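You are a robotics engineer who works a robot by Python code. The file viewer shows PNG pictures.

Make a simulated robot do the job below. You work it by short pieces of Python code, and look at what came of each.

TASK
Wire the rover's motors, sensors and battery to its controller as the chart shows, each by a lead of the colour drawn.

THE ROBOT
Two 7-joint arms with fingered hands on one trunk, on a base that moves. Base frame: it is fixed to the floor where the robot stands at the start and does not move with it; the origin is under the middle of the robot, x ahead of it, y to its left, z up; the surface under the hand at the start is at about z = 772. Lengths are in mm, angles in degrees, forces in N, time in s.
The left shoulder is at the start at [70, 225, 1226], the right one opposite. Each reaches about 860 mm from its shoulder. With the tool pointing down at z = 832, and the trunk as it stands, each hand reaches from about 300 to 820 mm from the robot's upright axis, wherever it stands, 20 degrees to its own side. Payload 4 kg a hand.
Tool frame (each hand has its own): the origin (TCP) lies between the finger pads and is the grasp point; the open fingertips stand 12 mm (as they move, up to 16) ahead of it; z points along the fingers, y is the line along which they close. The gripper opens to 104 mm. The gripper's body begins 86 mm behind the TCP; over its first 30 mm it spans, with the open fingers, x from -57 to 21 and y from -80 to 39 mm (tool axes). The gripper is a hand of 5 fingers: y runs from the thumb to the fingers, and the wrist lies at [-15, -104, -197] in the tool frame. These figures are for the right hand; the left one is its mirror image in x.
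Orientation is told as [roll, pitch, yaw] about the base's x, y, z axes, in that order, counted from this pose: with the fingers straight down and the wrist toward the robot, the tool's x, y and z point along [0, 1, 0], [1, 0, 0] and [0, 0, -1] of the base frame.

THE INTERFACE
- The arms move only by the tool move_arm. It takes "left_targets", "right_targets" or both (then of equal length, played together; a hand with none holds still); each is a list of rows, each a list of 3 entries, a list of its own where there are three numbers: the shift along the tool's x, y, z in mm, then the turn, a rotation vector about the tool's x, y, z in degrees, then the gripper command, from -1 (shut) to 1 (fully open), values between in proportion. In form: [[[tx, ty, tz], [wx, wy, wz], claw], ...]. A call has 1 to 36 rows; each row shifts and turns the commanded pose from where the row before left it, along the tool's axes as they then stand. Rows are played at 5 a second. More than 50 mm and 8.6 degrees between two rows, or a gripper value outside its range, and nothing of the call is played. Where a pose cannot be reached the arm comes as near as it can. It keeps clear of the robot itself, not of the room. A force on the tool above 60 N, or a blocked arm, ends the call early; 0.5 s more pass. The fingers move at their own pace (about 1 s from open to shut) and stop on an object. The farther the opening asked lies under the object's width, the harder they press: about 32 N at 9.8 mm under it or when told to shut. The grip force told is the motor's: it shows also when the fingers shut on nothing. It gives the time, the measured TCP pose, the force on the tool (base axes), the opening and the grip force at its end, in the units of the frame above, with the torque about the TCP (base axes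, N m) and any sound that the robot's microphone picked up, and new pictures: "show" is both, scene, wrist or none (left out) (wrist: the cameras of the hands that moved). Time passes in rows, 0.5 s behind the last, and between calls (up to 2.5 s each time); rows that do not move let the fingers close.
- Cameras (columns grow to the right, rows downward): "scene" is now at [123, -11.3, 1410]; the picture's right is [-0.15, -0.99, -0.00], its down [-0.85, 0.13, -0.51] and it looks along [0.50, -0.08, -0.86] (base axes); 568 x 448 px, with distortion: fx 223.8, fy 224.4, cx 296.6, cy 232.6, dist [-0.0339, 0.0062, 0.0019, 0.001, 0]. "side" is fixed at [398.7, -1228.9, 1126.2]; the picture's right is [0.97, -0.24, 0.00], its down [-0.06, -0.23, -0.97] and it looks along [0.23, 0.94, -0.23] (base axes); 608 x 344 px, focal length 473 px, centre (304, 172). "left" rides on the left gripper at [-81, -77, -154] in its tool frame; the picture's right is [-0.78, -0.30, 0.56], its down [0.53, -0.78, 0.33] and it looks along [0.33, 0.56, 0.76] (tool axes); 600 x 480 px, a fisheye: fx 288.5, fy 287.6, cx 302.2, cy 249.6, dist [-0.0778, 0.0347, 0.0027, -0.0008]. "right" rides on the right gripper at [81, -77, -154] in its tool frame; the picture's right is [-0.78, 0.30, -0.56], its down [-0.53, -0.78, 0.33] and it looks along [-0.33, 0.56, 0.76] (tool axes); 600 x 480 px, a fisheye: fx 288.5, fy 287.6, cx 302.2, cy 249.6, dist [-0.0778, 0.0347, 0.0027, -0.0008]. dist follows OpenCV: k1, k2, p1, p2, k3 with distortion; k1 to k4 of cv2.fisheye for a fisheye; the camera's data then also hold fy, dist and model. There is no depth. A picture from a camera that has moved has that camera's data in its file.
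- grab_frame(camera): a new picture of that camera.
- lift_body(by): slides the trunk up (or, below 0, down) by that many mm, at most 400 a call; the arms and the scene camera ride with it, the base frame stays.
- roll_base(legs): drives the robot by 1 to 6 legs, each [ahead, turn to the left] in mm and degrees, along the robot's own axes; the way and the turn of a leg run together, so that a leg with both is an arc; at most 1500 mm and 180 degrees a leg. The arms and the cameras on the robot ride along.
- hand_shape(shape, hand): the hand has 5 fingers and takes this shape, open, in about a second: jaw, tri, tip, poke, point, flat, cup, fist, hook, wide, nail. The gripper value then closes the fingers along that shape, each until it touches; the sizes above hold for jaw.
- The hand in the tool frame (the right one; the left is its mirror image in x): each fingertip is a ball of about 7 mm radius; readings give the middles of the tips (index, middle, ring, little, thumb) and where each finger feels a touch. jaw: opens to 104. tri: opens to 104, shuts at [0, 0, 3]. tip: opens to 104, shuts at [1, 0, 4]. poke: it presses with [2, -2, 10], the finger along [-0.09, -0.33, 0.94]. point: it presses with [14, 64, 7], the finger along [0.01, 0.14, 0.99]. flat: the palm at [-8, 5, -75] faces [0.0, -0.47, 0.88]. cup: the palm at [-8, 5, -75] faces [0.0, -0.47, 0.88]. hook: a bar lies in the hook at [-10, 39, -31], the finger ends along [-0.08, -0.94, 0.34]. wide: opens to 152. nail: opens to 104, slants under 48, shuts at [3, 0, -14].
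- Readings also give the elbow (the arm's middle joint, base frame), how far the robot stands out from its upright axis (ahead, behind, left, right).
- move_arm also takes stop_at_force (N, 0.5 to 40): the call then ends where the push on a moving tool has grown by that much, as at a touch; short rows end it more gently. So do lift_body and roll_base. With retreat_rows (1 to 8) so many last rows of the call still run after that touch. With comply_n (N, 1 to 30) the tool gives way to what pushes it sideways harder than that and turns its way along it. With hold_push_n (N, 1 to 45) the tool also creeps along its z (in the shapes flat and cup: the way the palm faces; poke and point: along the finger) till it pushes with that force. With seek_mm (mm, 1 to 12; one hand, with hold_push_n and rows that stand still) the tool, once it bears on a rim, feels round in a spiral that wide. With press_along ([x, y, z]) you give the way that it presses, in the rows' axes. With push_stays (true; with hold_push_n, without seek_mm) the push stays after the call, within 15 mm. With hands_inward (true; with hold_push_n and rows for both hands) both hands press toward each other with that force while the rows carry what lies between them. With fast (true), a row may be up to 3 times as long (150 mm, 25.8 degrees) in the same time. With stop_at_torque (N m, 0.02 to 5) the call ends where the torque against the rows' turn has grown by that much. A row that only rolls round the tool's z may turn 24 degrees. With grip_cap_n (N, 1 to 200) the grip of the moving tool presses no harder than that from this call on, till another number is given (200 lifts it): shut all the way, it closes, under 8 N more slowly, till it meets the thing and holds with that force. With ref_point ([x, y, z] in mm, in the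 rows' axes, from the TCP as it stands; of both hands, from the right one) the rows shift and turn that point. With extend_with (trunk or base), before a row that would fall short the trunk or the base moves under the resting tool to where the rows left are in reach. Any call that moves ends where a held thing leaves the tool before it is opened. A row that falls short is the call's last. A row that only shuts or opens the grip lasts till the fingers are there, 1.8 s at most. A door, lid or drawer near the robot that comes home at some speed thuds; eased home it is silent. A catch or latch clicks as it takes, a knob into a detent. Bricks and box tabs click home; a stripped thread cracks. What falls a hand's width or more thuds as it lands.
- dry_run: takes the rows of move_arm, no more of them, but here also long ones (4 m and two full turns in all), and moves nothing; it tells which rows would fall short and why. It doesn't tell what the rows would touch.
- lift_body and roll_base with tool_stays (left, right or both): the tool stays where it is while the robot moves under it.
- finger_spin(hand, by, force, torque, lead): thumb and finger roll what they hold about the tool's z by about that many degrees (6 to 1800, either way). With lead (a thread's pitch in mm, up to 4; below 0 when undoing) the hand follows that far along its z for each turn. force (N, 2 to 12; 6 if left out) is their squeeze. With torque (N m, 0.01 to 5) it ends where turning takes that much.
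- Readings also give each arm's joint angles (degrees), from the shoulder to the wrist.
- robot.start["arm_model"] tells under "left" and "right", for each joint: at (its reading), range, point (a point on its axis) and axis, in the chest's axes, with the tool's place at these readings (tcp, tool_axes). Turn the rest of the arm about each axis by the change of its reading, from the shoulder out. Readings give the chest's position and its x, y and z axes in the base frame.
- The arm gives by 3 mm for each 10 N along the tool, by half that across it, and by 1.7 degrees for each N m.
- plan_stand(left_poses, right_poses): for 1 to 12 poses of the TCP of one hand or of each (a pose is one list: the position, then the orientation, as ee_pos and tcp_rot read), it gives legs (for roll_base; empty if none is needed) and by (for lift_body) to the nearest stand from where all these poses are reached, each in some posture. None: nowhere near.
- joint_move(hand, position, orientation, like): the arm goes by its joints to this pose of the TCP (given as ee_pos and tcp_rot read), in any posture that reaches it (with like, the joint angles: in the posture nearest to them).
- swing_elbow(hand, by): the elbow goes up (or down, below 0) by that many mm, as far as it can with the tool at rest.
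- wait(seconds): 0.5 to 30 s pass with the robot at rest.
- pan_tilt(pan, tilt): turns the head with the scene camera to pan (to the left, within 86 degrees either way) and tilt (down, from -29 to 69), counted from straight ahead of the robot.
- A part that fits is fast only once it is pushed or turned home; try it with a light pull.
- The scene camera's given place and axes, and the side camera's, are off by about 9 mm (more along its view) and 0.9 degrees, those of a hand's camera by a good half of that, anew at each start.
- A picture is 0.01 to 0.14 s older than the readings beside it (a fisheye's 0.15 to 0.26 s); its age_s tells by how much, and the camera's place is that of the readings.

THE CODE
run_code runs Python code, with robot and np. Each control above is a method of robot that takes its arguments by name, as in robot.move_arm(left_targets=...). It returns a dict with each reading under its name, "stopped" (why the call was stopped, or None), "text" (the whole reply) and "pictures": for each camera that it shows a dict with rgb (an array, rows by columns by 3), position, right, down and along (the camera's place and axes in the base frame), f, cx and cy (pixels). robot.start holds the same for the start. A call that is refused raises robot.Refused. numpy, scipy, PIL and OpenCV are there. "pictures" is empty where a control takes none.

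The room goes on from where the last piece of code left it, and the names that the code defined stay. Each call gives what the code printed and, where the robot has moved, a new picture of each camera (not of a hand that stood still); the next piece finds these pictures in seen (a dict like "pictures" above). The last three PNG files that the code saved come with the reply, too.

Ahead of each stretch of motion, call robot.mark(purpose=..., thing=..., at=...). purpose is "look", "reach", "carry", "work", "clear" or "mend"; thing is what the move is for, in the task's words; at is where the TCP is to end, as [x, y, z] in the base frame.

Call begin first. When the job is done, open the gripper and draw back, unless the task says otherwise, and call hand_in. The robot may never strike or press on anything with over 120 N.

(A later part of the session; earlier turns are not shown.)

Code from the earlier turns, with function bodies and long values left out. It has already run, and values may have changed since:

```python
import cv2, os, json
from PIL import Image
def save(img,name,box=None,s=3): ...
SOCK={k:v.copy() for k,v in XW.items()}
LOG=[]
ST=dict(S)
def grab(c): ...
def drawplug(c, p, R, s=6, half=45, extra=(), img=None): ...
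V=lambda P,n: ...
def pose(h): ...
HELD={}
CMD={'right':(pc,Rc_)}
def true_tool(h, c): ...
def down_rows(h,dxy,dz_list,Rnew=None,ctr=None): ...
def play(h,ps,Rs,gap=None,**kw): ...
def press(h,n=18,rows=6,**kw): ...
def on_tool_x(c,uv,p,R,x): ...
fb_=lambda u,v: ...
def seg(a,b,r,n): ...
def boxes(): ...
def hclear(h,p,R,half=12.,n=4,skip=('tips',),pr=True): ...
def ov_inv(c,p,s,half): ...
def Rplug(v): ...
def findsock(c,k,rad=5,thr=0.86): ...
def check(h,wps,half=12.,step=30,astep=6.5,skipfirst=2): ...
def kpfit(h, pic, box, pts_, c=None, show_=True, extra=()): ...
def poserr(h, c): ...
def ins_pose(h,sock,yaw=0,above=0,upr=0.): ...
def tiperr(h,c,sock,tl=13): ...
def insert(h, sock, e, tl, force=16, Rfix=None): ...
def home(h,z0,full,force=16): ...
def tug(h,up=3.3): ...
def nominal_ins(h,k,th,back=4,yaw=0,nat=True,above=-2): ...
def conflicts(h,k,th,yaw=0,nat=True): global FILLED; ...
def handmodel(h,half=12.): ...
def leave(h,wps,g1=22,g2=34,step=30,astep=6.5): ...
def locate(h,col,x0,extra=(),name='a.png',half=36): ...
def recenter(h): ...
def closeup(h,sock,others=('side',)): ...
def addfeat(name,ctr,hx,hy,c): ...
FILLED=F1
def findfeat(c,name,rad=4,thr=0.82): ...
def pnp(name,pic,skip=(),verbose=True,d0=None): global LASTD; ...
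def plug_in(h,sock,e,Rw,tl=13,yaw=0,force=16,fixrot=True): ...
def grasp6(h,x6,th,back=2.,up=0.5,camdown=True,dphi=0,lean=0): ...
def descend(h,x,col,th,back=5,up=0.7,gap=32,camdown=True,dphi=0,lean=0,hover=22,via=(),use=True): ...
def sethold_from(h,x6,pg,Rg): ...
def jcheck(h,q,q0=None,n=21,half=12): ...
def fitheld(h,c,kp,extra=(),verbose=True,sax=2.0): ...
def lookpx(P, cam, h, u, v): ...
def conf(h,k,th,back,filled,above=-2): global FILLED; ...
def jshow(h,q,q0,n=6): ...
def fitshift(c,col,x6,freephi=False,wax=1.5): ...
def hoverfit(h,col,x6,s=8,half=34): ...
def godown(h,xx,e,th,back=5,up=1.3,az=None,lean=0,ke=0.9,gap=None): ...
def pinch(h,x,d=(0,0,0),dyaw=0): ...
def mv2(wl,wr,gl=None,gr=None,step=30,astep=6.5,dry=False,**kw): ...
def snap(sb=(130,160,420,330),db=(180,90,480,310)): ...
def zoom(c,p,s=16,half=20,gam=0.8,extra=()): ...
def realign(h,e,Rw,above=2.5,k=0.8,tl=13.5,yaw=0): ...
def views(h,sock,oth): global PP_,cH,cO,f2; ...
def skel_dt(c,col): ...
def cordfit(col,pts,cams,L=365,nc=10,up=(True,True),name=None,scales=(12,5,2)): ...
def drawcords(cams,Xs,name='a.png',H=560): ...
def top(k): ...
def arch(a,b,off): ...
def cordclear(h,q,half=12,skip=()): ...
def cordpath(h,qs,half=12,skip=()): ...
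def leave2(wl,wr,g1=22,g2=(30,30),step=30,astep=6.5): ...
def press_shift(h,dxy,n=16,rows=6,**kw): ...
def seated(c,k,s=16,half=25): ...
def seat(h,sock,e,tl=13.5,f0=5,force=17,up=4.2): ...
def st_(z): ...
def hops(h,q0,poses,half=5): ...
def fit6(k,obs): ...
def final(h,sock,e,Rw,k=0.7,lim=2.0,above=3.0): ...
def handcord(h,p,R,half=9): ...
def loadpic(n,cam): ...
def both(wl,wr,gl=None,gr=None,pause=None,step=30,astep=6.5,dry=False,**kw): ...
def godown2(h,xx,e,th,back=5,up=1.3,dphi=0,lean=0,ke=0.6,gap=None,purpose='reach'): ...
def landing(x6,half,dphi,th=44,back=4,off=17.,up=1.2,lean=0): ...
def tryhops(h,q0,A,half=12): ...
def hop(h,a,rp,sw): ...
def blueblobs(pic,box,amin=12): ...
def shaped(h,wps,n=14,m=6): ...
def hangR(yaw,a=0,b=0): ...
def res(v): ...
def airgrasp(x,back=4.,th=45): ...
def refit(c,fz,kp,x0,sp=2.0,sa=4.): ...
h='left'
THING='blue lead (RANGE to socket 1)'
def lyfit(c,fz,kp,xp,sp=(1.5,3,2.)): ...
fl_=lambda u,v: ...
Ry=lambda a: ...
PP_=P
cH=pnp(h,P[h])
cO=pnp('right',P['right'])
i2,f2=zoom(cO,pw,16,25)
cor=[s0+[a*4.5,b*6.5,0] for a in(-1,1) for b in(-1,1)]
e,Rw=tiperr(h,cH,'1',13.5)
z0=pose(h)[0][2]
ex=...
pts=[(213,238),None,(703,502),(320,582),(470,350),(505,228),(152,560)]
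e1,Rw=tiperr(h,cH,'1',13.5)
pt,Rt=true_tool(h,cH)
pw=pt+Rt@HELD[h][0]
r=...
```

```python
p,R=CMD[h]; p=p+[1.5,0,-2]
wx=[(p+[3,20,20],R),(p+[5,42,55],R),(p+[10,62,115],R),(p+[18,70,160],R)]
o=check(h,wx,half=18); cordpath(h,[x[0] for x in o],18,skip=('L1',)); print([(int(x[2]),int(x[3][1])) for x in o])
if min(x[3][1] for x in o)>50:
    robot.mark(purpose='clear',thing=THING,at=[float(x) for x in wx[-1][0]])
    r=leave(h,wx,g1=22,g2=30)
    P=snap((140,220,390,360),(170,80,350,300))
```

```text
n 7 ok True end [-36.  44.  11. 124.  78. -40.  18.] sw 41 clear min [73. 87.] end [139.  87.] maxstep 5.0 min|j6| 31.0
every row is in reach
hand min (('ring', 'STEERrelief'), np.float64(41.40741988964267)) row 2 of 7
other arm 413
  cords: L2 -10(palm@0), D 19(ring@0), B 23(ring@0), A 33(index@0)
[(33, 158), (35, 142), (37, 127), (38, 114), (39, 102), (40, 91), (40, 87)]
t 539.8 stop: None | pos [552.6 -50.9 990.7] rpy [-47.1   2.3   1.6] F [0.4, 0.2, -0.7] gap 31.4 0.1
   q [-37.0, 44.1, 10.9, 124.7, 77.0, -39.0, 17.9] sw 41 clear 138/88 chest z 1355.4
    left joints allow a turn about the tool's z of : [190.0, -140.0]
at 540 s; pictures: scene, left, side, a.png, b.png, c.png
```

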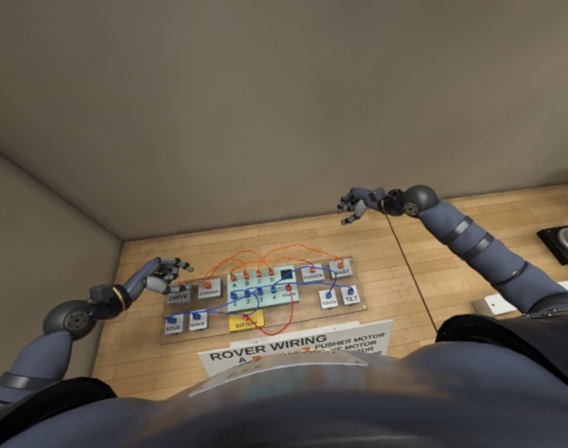

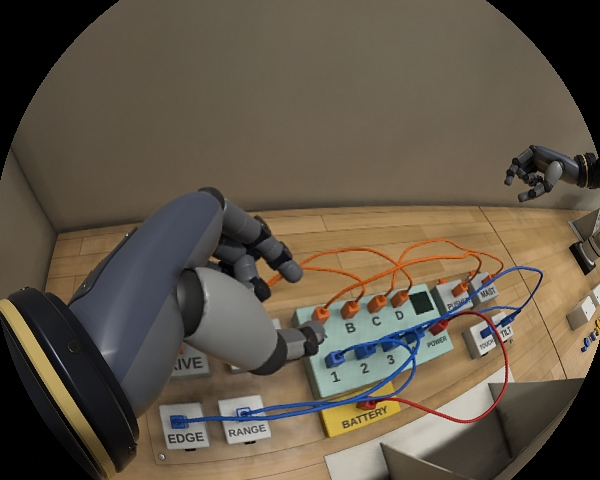

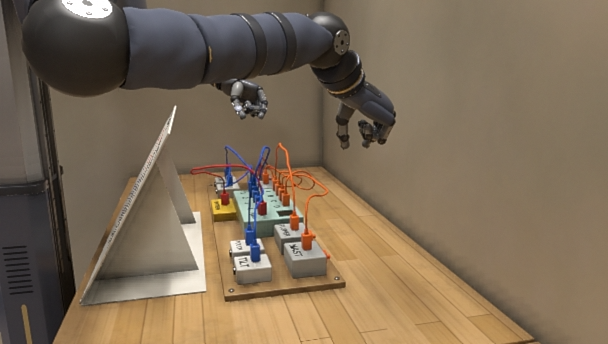

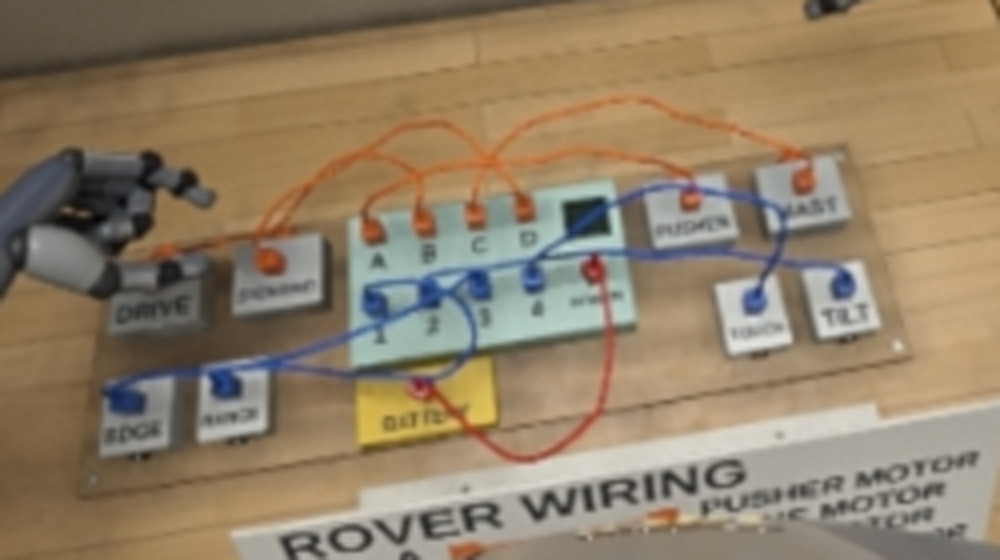

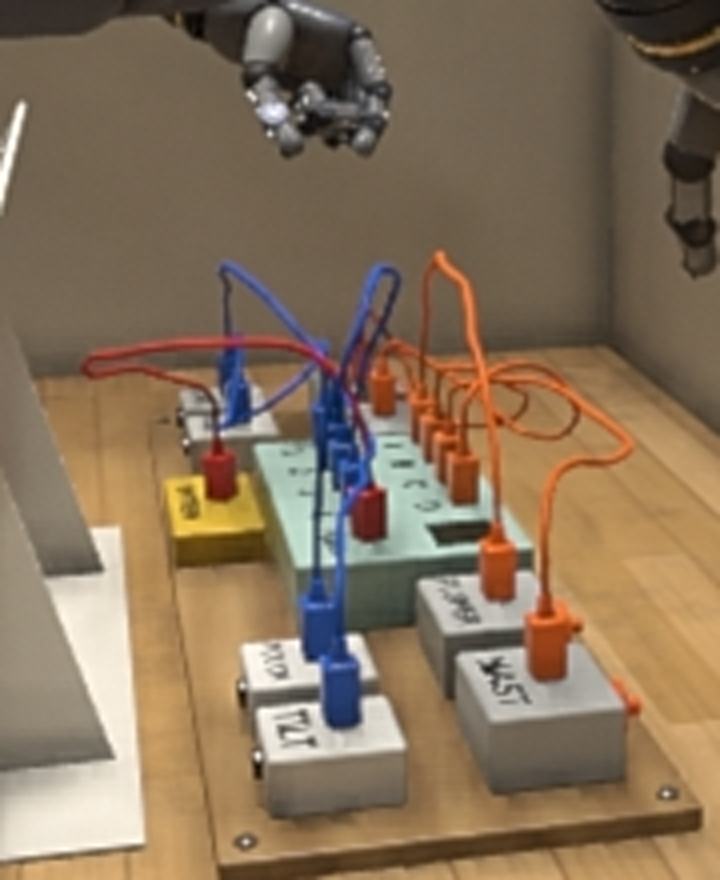

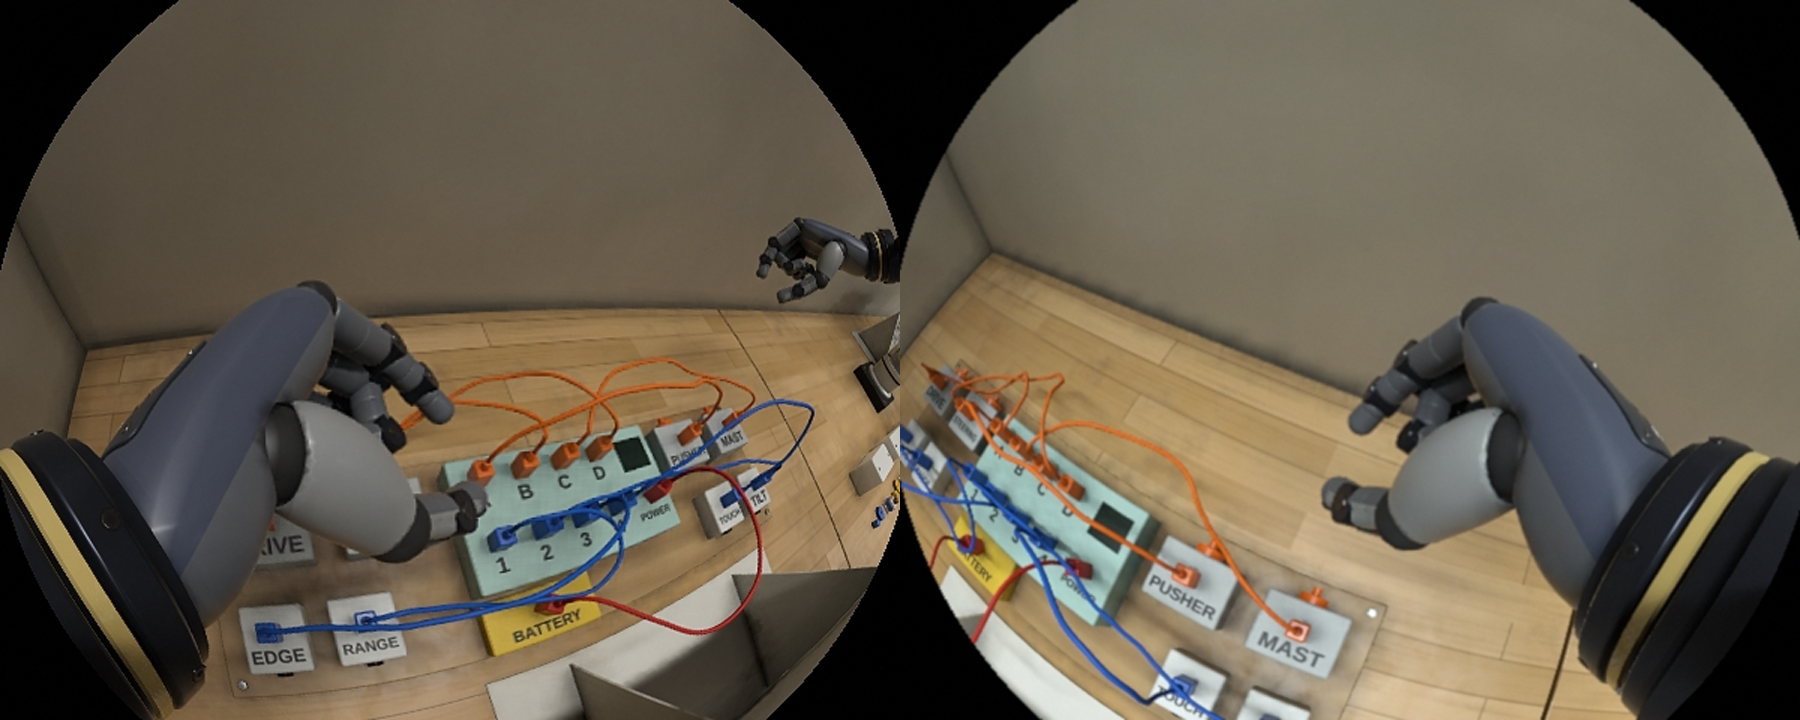

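```python
def avg(n,k=4):
    ps=[grab(n) for _ in range(k)]; p=dict(ps[-1]); p['rgb']=np.mean([q['rgb'] for q in ps],0).round().astype(np.uint8); return p
PA={k:avg(k) for k in ['scene','side','left','right']}
CA={'scene':V(PA,'scene'),'side':V(PA,'side'),'left':pnp('left',PA['left']),'right':pnp('right',PA['right'])}
def sheet(items,name,cols=6):
    ims=[]
    for cn,k in items:
        c_=dict(CA[cn]); c_['rgb']=(255*(c_['rgb']/255.)**.75).astype(np.uint8); half=15 if cn in('left','right','side') else 10
        im=seated(c_,k,300//(2*half),half).copy(); cv2.putText(im,f'{k} {cn}',(4,20),0,.65,(255,255,255),2); ims.append(im)
    while len(ims)%cols: ims.append(ims[0]*0)
    Image.fromarray(np.vstack([np.hstack(ims[i:i+cols]) for i in range(0,len(ims),cols)])).save(name)
sheet([('left',k) for k in ['A','B','C','D','1','2','3','4','POW','BAT','EDGE','RANGE','PUSH','MAST','TOUCH','TILT']],'a.png')
sheet([('side',k) for k in ['A','B','C','D','1','2','3','4','POW','BAT','EDGE','RANGE','PUSH','MAST','TOUCH','TILT','DRIVE','STEER']],'b.png')
sheet([('right',k) for k in ['D','3','4','POW','BAT','RANGE','PUSH','MAST','TOUCH','DRIVE','STEER','1']]+[('scene',k) for k in ['STEER','EDGE','RANGE','1','2','3']],'c.png')
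```

```text
pnp left 19 [] [ 1.37 -0.59  0.83 -0.03 -0.02  0.02] res med 0.04 max 0.22
pnp right 11 [] [0.25 0.18 0.77 0.08 0.08 0.04] res med 0.06 max 0.26
at 540 s; pictures: a.png, b.png, c.png
```

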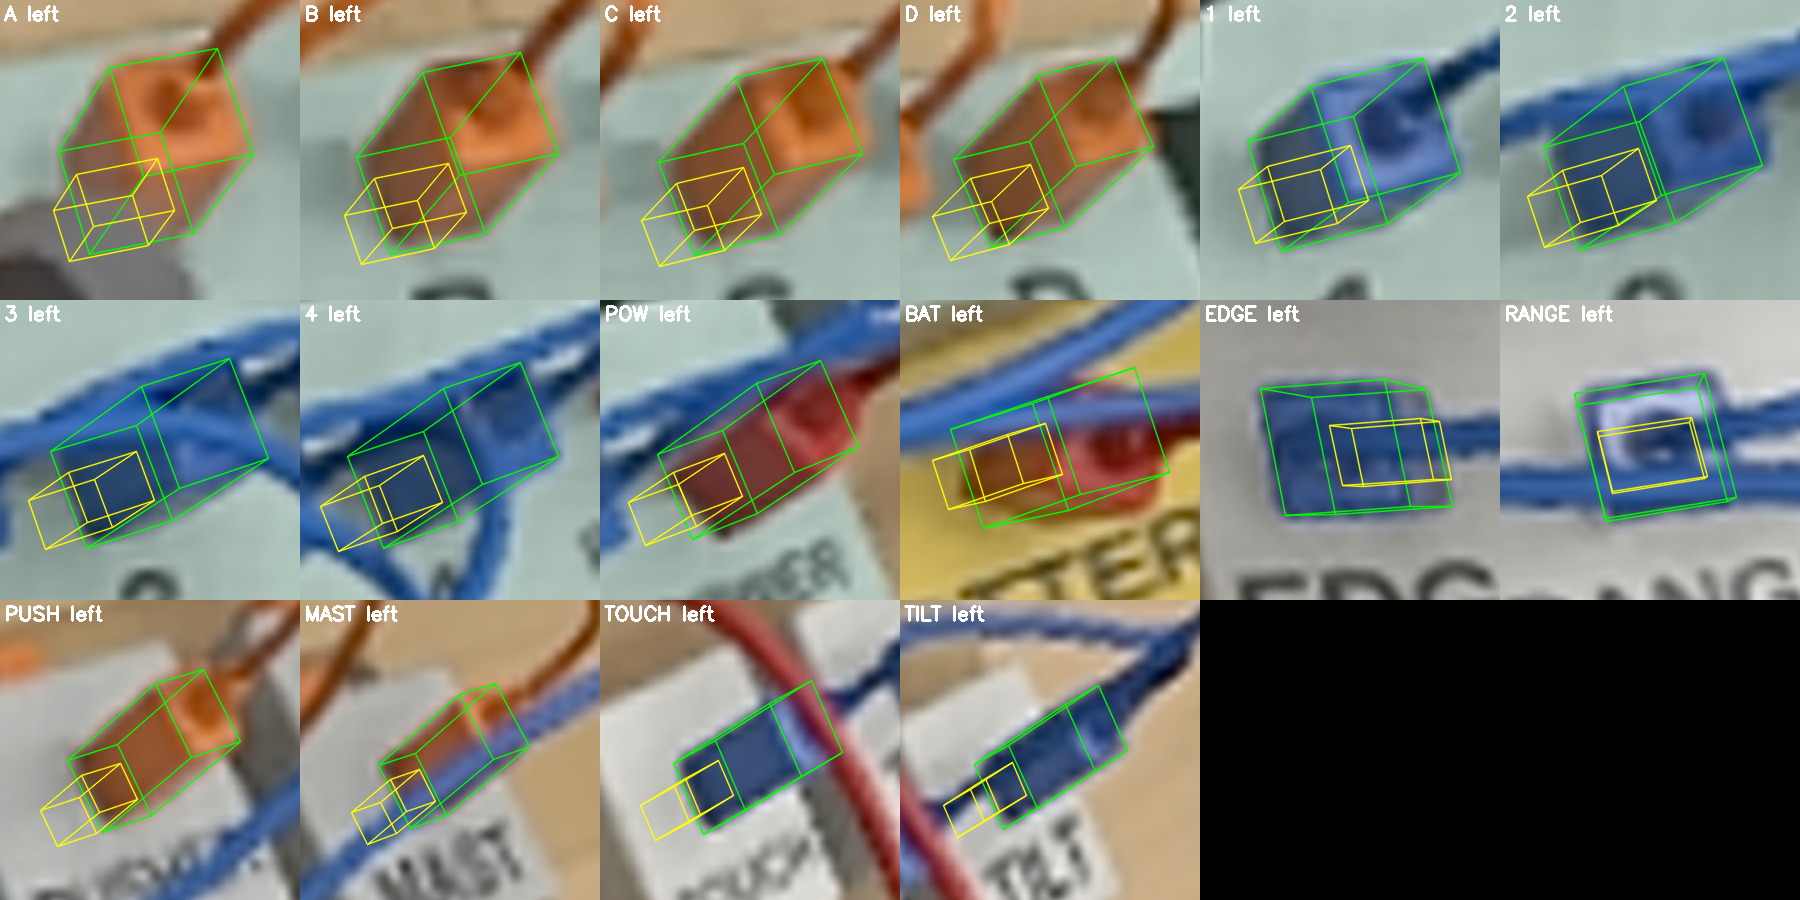

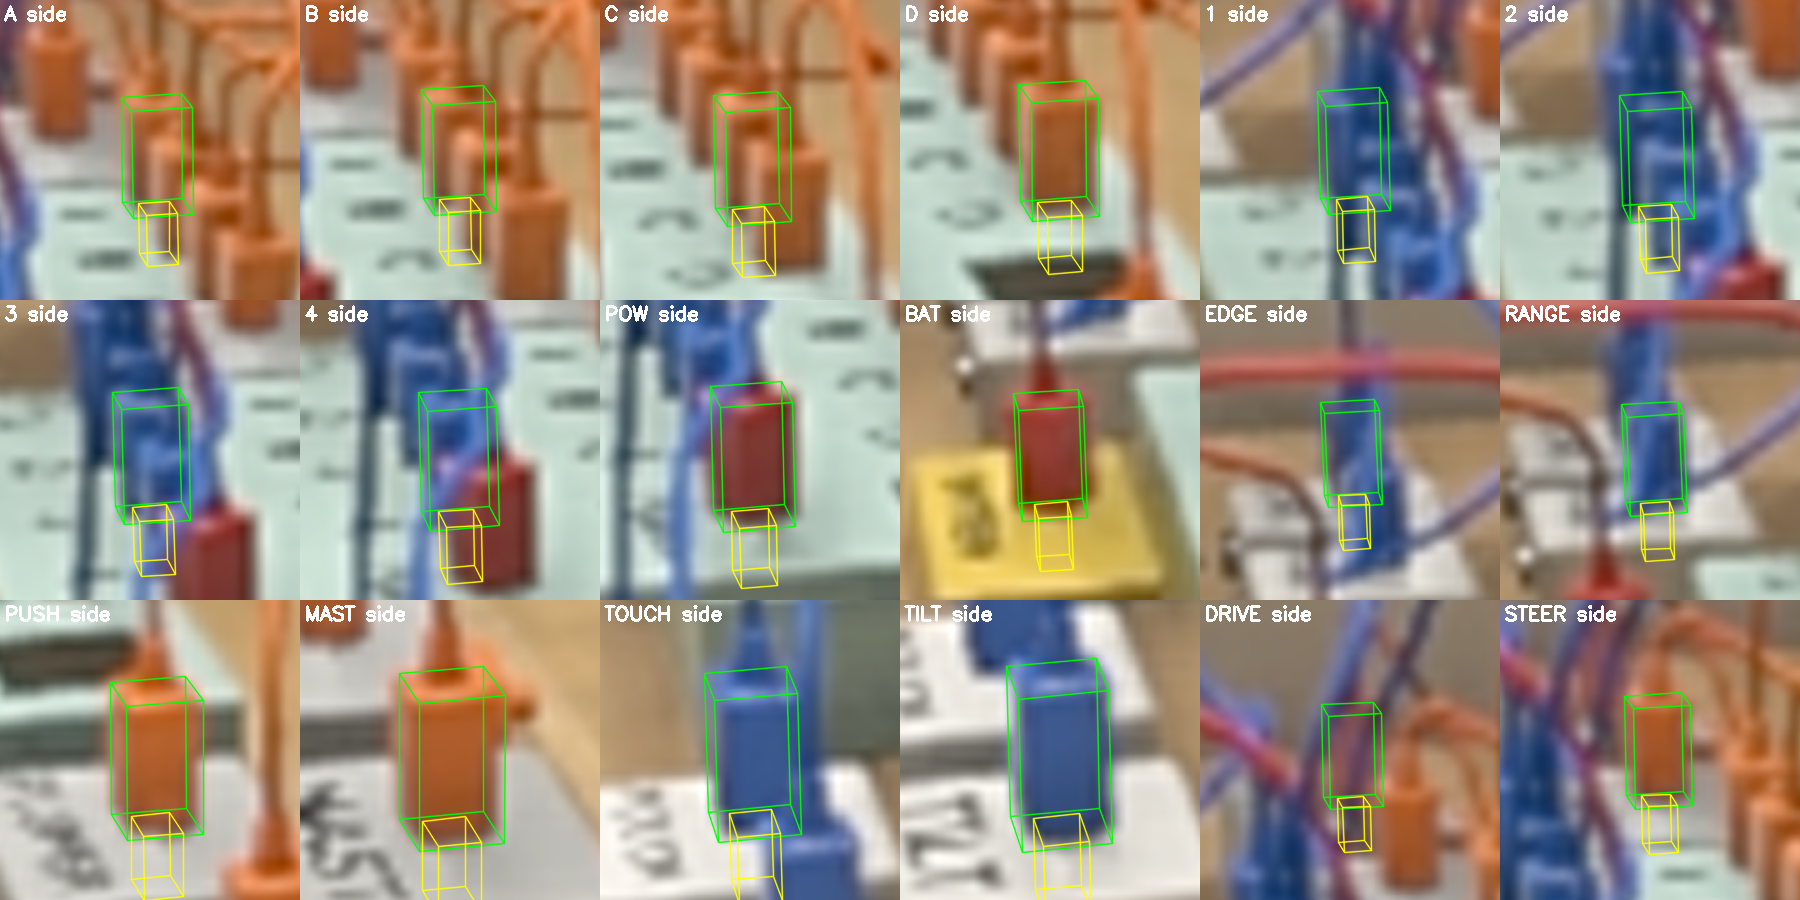

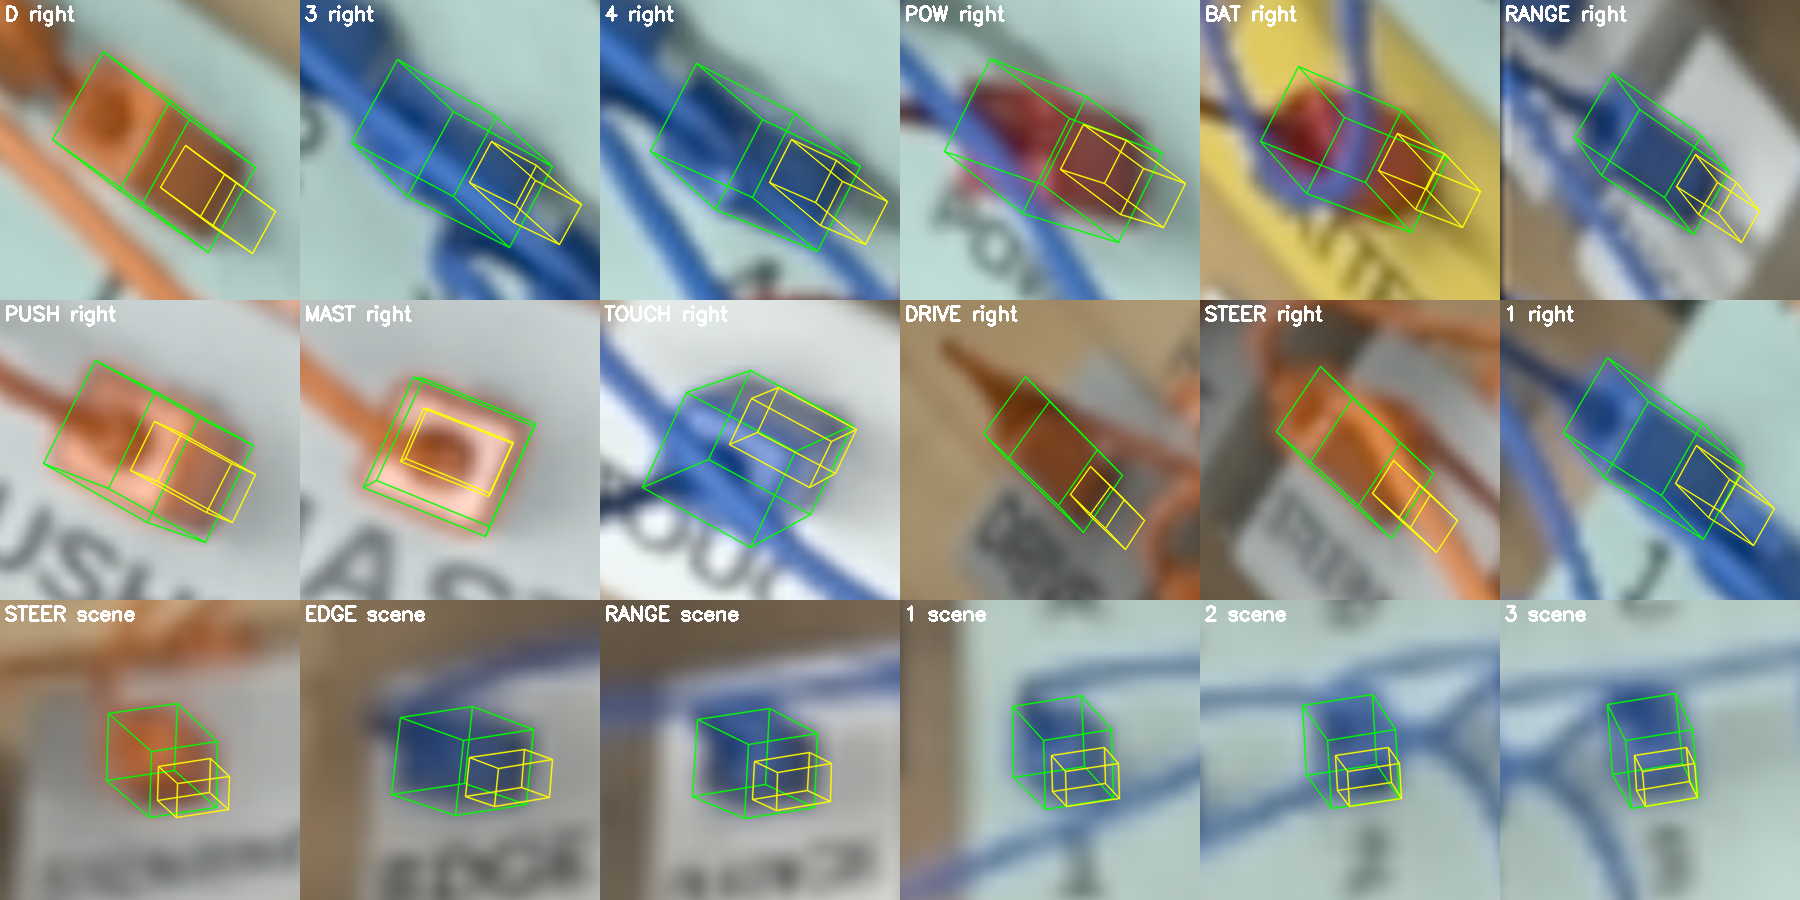

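```python
S0=robot.start['pictures']; print(list(S0.keys()))
a=cv2.resize(S0['scene']['rgb'],None,fx=3,fy=3,interpolation=cv2.INTER_CUBIC); Image.fromarray(a).save('a.png')
Image.fromarray(np.hstack([cv2.resize(x['rgb'],None,fx=1.5,fy=1.5,interpolation=cv2.INTER_CUBIC) for x in (S0['side'],PA['side'])])).save('b.png')
save(PA['scene']['rgb'],'c.png',(150,230,400,400),6)
for k in('left','right'):
    print(k,pose(k)[0].round(),ST[k+'_ft_force'],ST.get(k+'_touch')); cordpath(k,[np.array(ST[k+'_joint angles'])],22)
```

```text
['scene', 'right', 'left', 'side']
left [553. -51. 991.] [0.4, 0.2, -0.7] [[0.2, 8.9, 4.1], None, None, None, [-0.6, -7.4, 2.2]]
  cords: L1 18(tips@0), L2 70(tips@0), B 120(tips@0), D 121(tips@0)
right [ 674. -487.  993.] [-0.5, 1.3, 0.6] [[0.1, 8.8, 4.1], None, None, None, [-0.8, -7.6, 1.5]]
  cords: C 110(tips@0), 4 142(thumb@0), A 154(tips@0), POW 233(tips@0)
at 540 s; pictures: a.png, b.png, c.png
```

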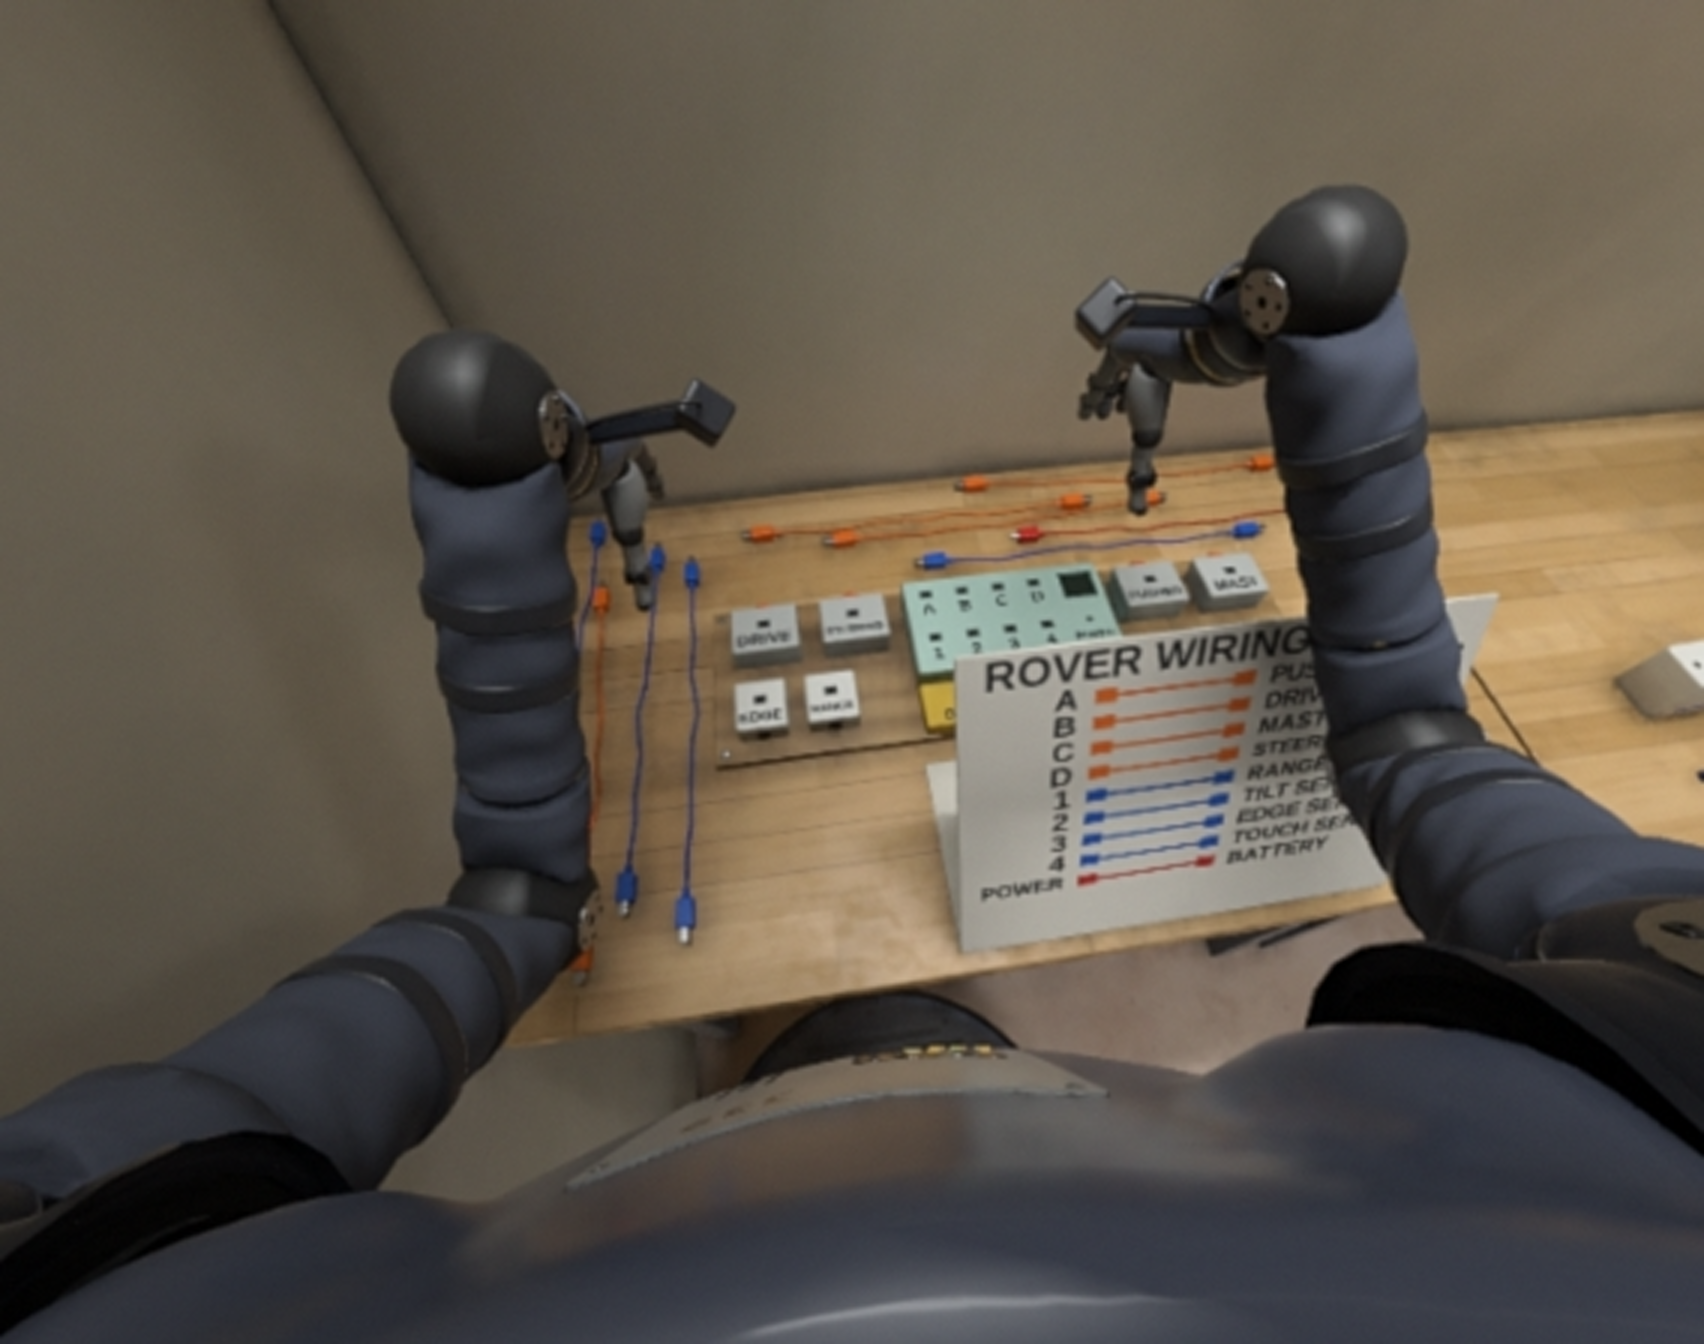

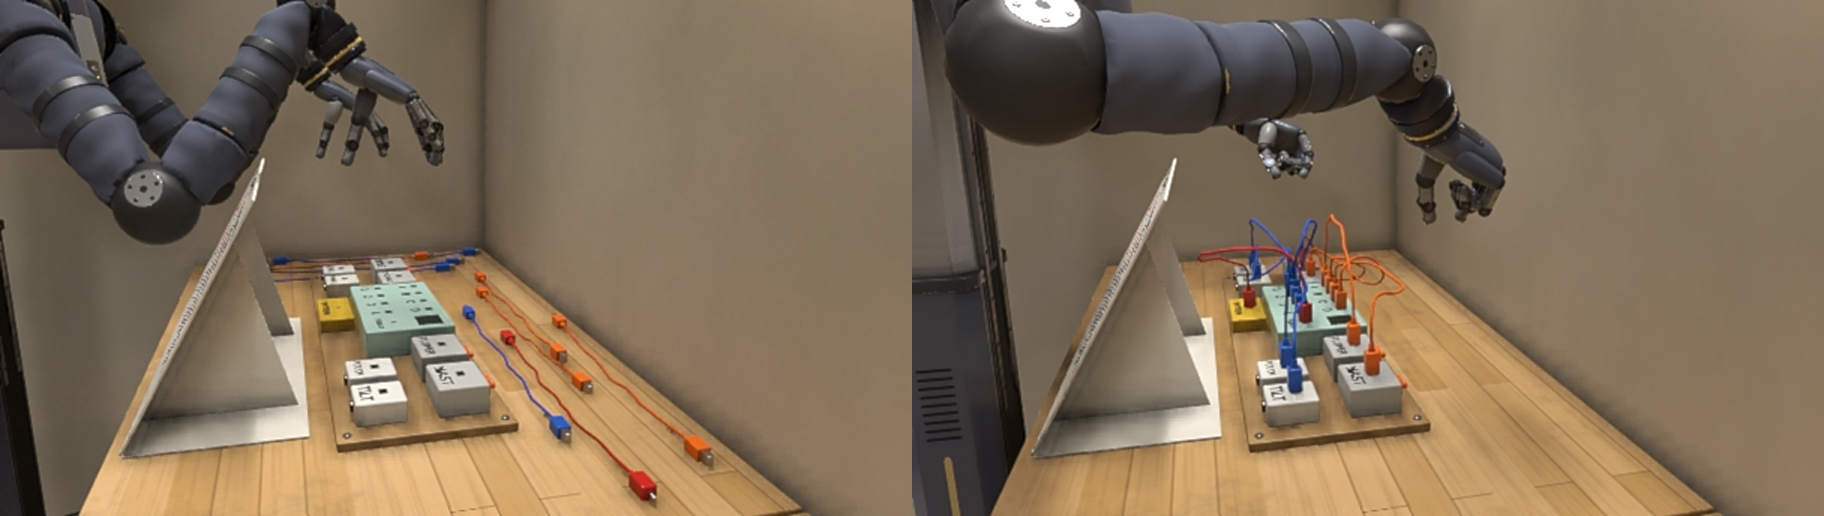

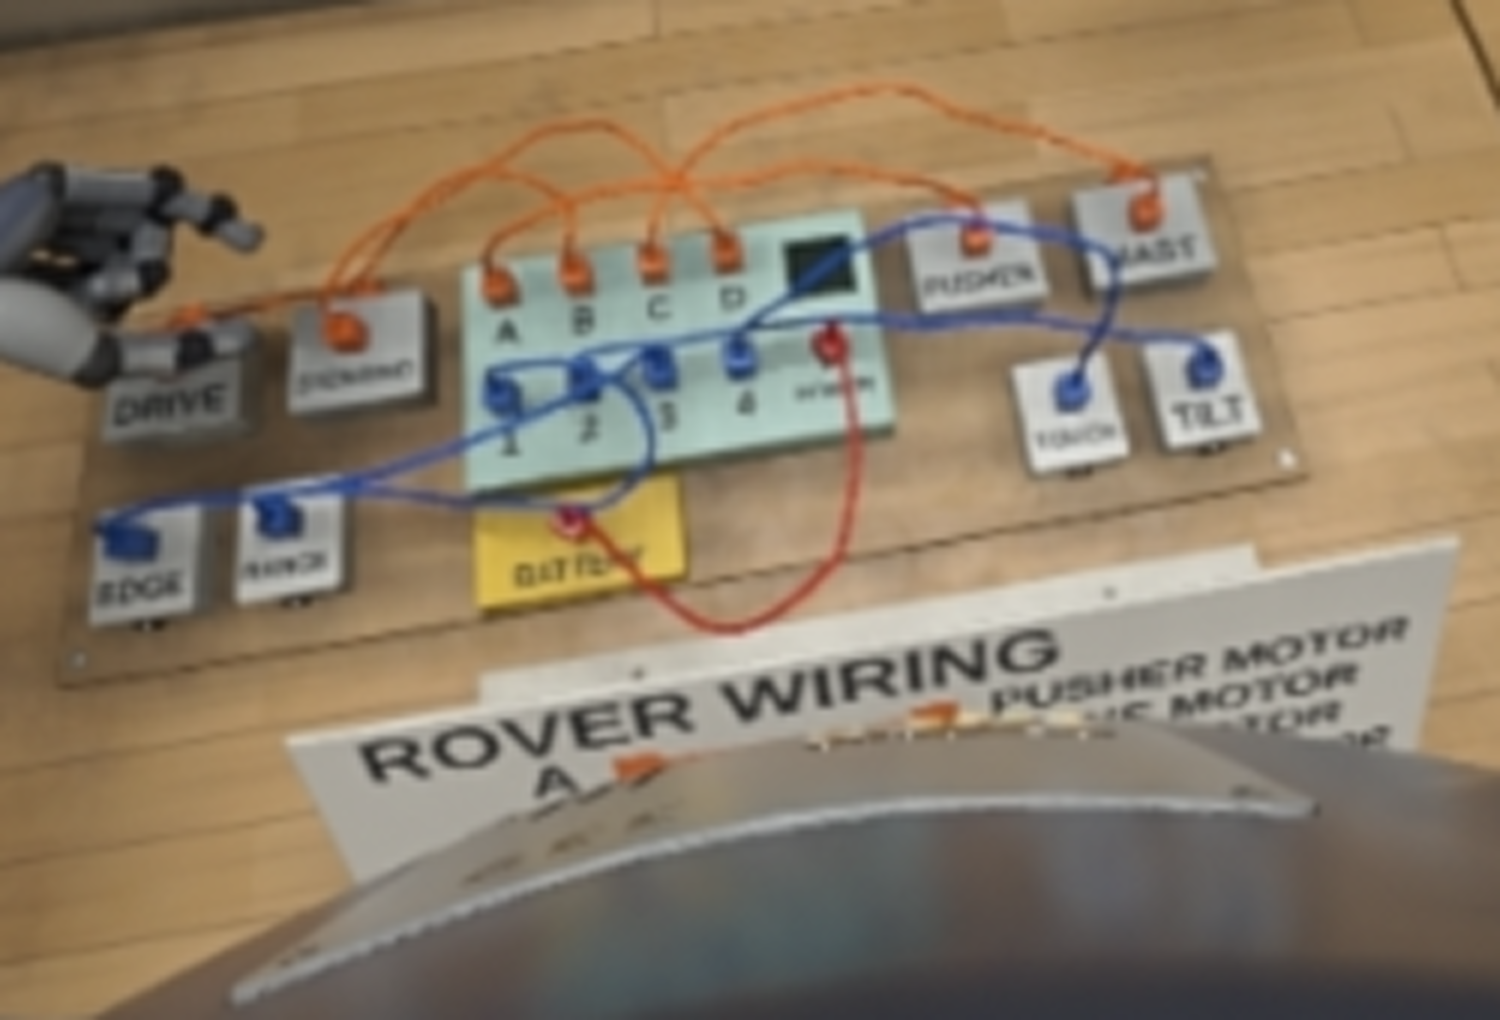

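```python
pL,RL_=CMD['left']; pR,RR_=CMD['right']
wl=[(pL+[15,-10,70],RL_)]; wr=[(pR+[-5,-25,65],RR_)]
o=mv2(wl,wr,gl=104,gr=104,step=18,dry=True)
if all(x[1] for k in o for x in o[k]) and min(x[3][1] for k in o for x in o[k])>45:
    robot.mark(purpose='clear',thing='the wired rover',at=[float(x) for x in wl[0][0]])
    r=mv2(wl,wr,gl=104,gr=104,step=18)
    print([k for k in r if 'touch' in k], r.get('heard'))
```

```text
n 6 ok True end [-33.  49.  16. 133.  74. -46.  33.] sw 41 clear min [141.  68.] end [167.  68.] maxstep 3.0 min|j6| 40.0
n 6 ok True end [  6.  60. -16. 120.  64. -52.  39.] sw 51 clear min [176. 128.] end [222. 133.] maxstep 2.0 min|j6| 49.0
every row is in reach
arms apart 429 span [454, 456, 458, 460, 462, 463]
left (('thumb', 'chart'), np.float64(168.74464042754056))
right (('palm', 'wallB'), np.float64(134.01574035003387))
t 541.4 stop: None | pos [ 567.8  -62.3 1061.1] rpy [-47.1   2.2   1.7] F [-0.4, 0.7, 0.5] gap 97.3 0.1
   q [-33.7, 48.1, 16.1, 133.3, 72.9, -45.7, 33.4] sw 40 clear 164/71 chest z 1355.4
    left joints allow a turn about the tool's z of : [210.0, -130.0]
    right joints allow a turn about the tool's z of : [140.0, -200.0]
t 541.4 stop: None | pos [ 670.2 -511.5 1057.7] rpy [30.1  0.4  4.1] F [0.8, 0.9, 0.2] gap 99.3 0.1
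   q [8.0, 58.9, -17.0, 119.2, 63.8, -52.9, 38.2] sw 51 clear 219/127 chest z 1355.4
    left joints allow a turn about the tool's z of : [210.0, -130.0]
    right joints allow a turn about the tool's z of : [140.0, -200.0]
[] None
at 542 s; pictures: scene, right, left, side
```

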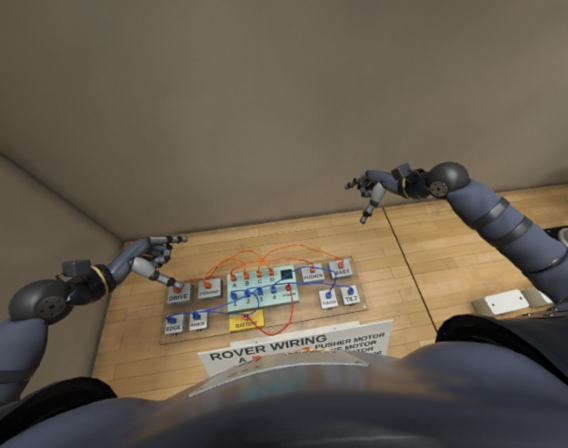

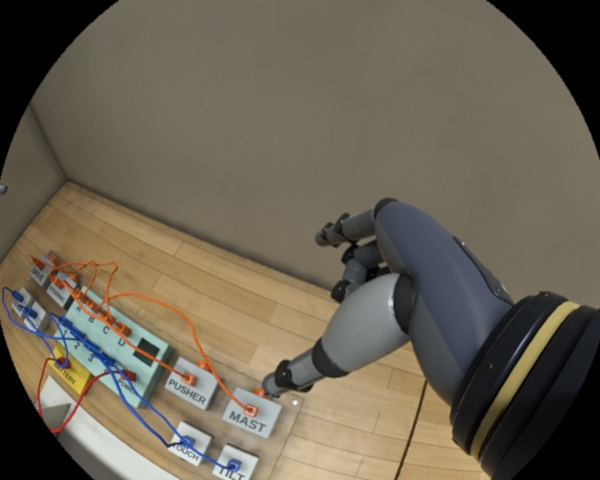

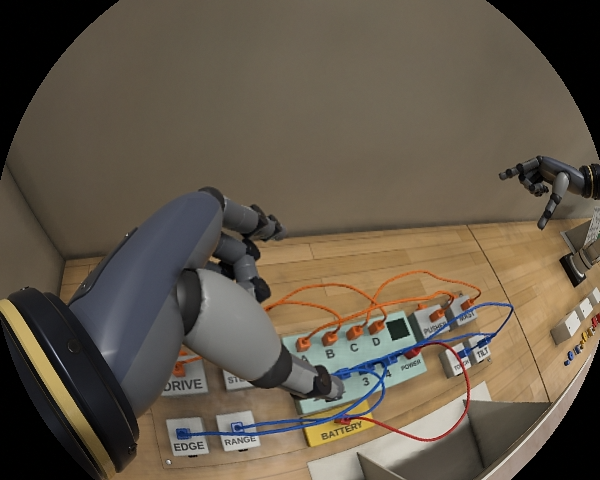

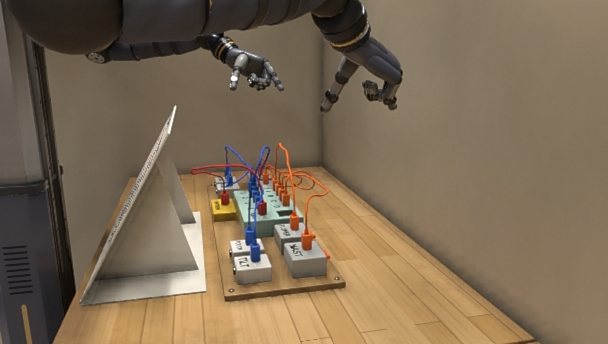

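Request:
hand_in()

```text
Handed in.
```

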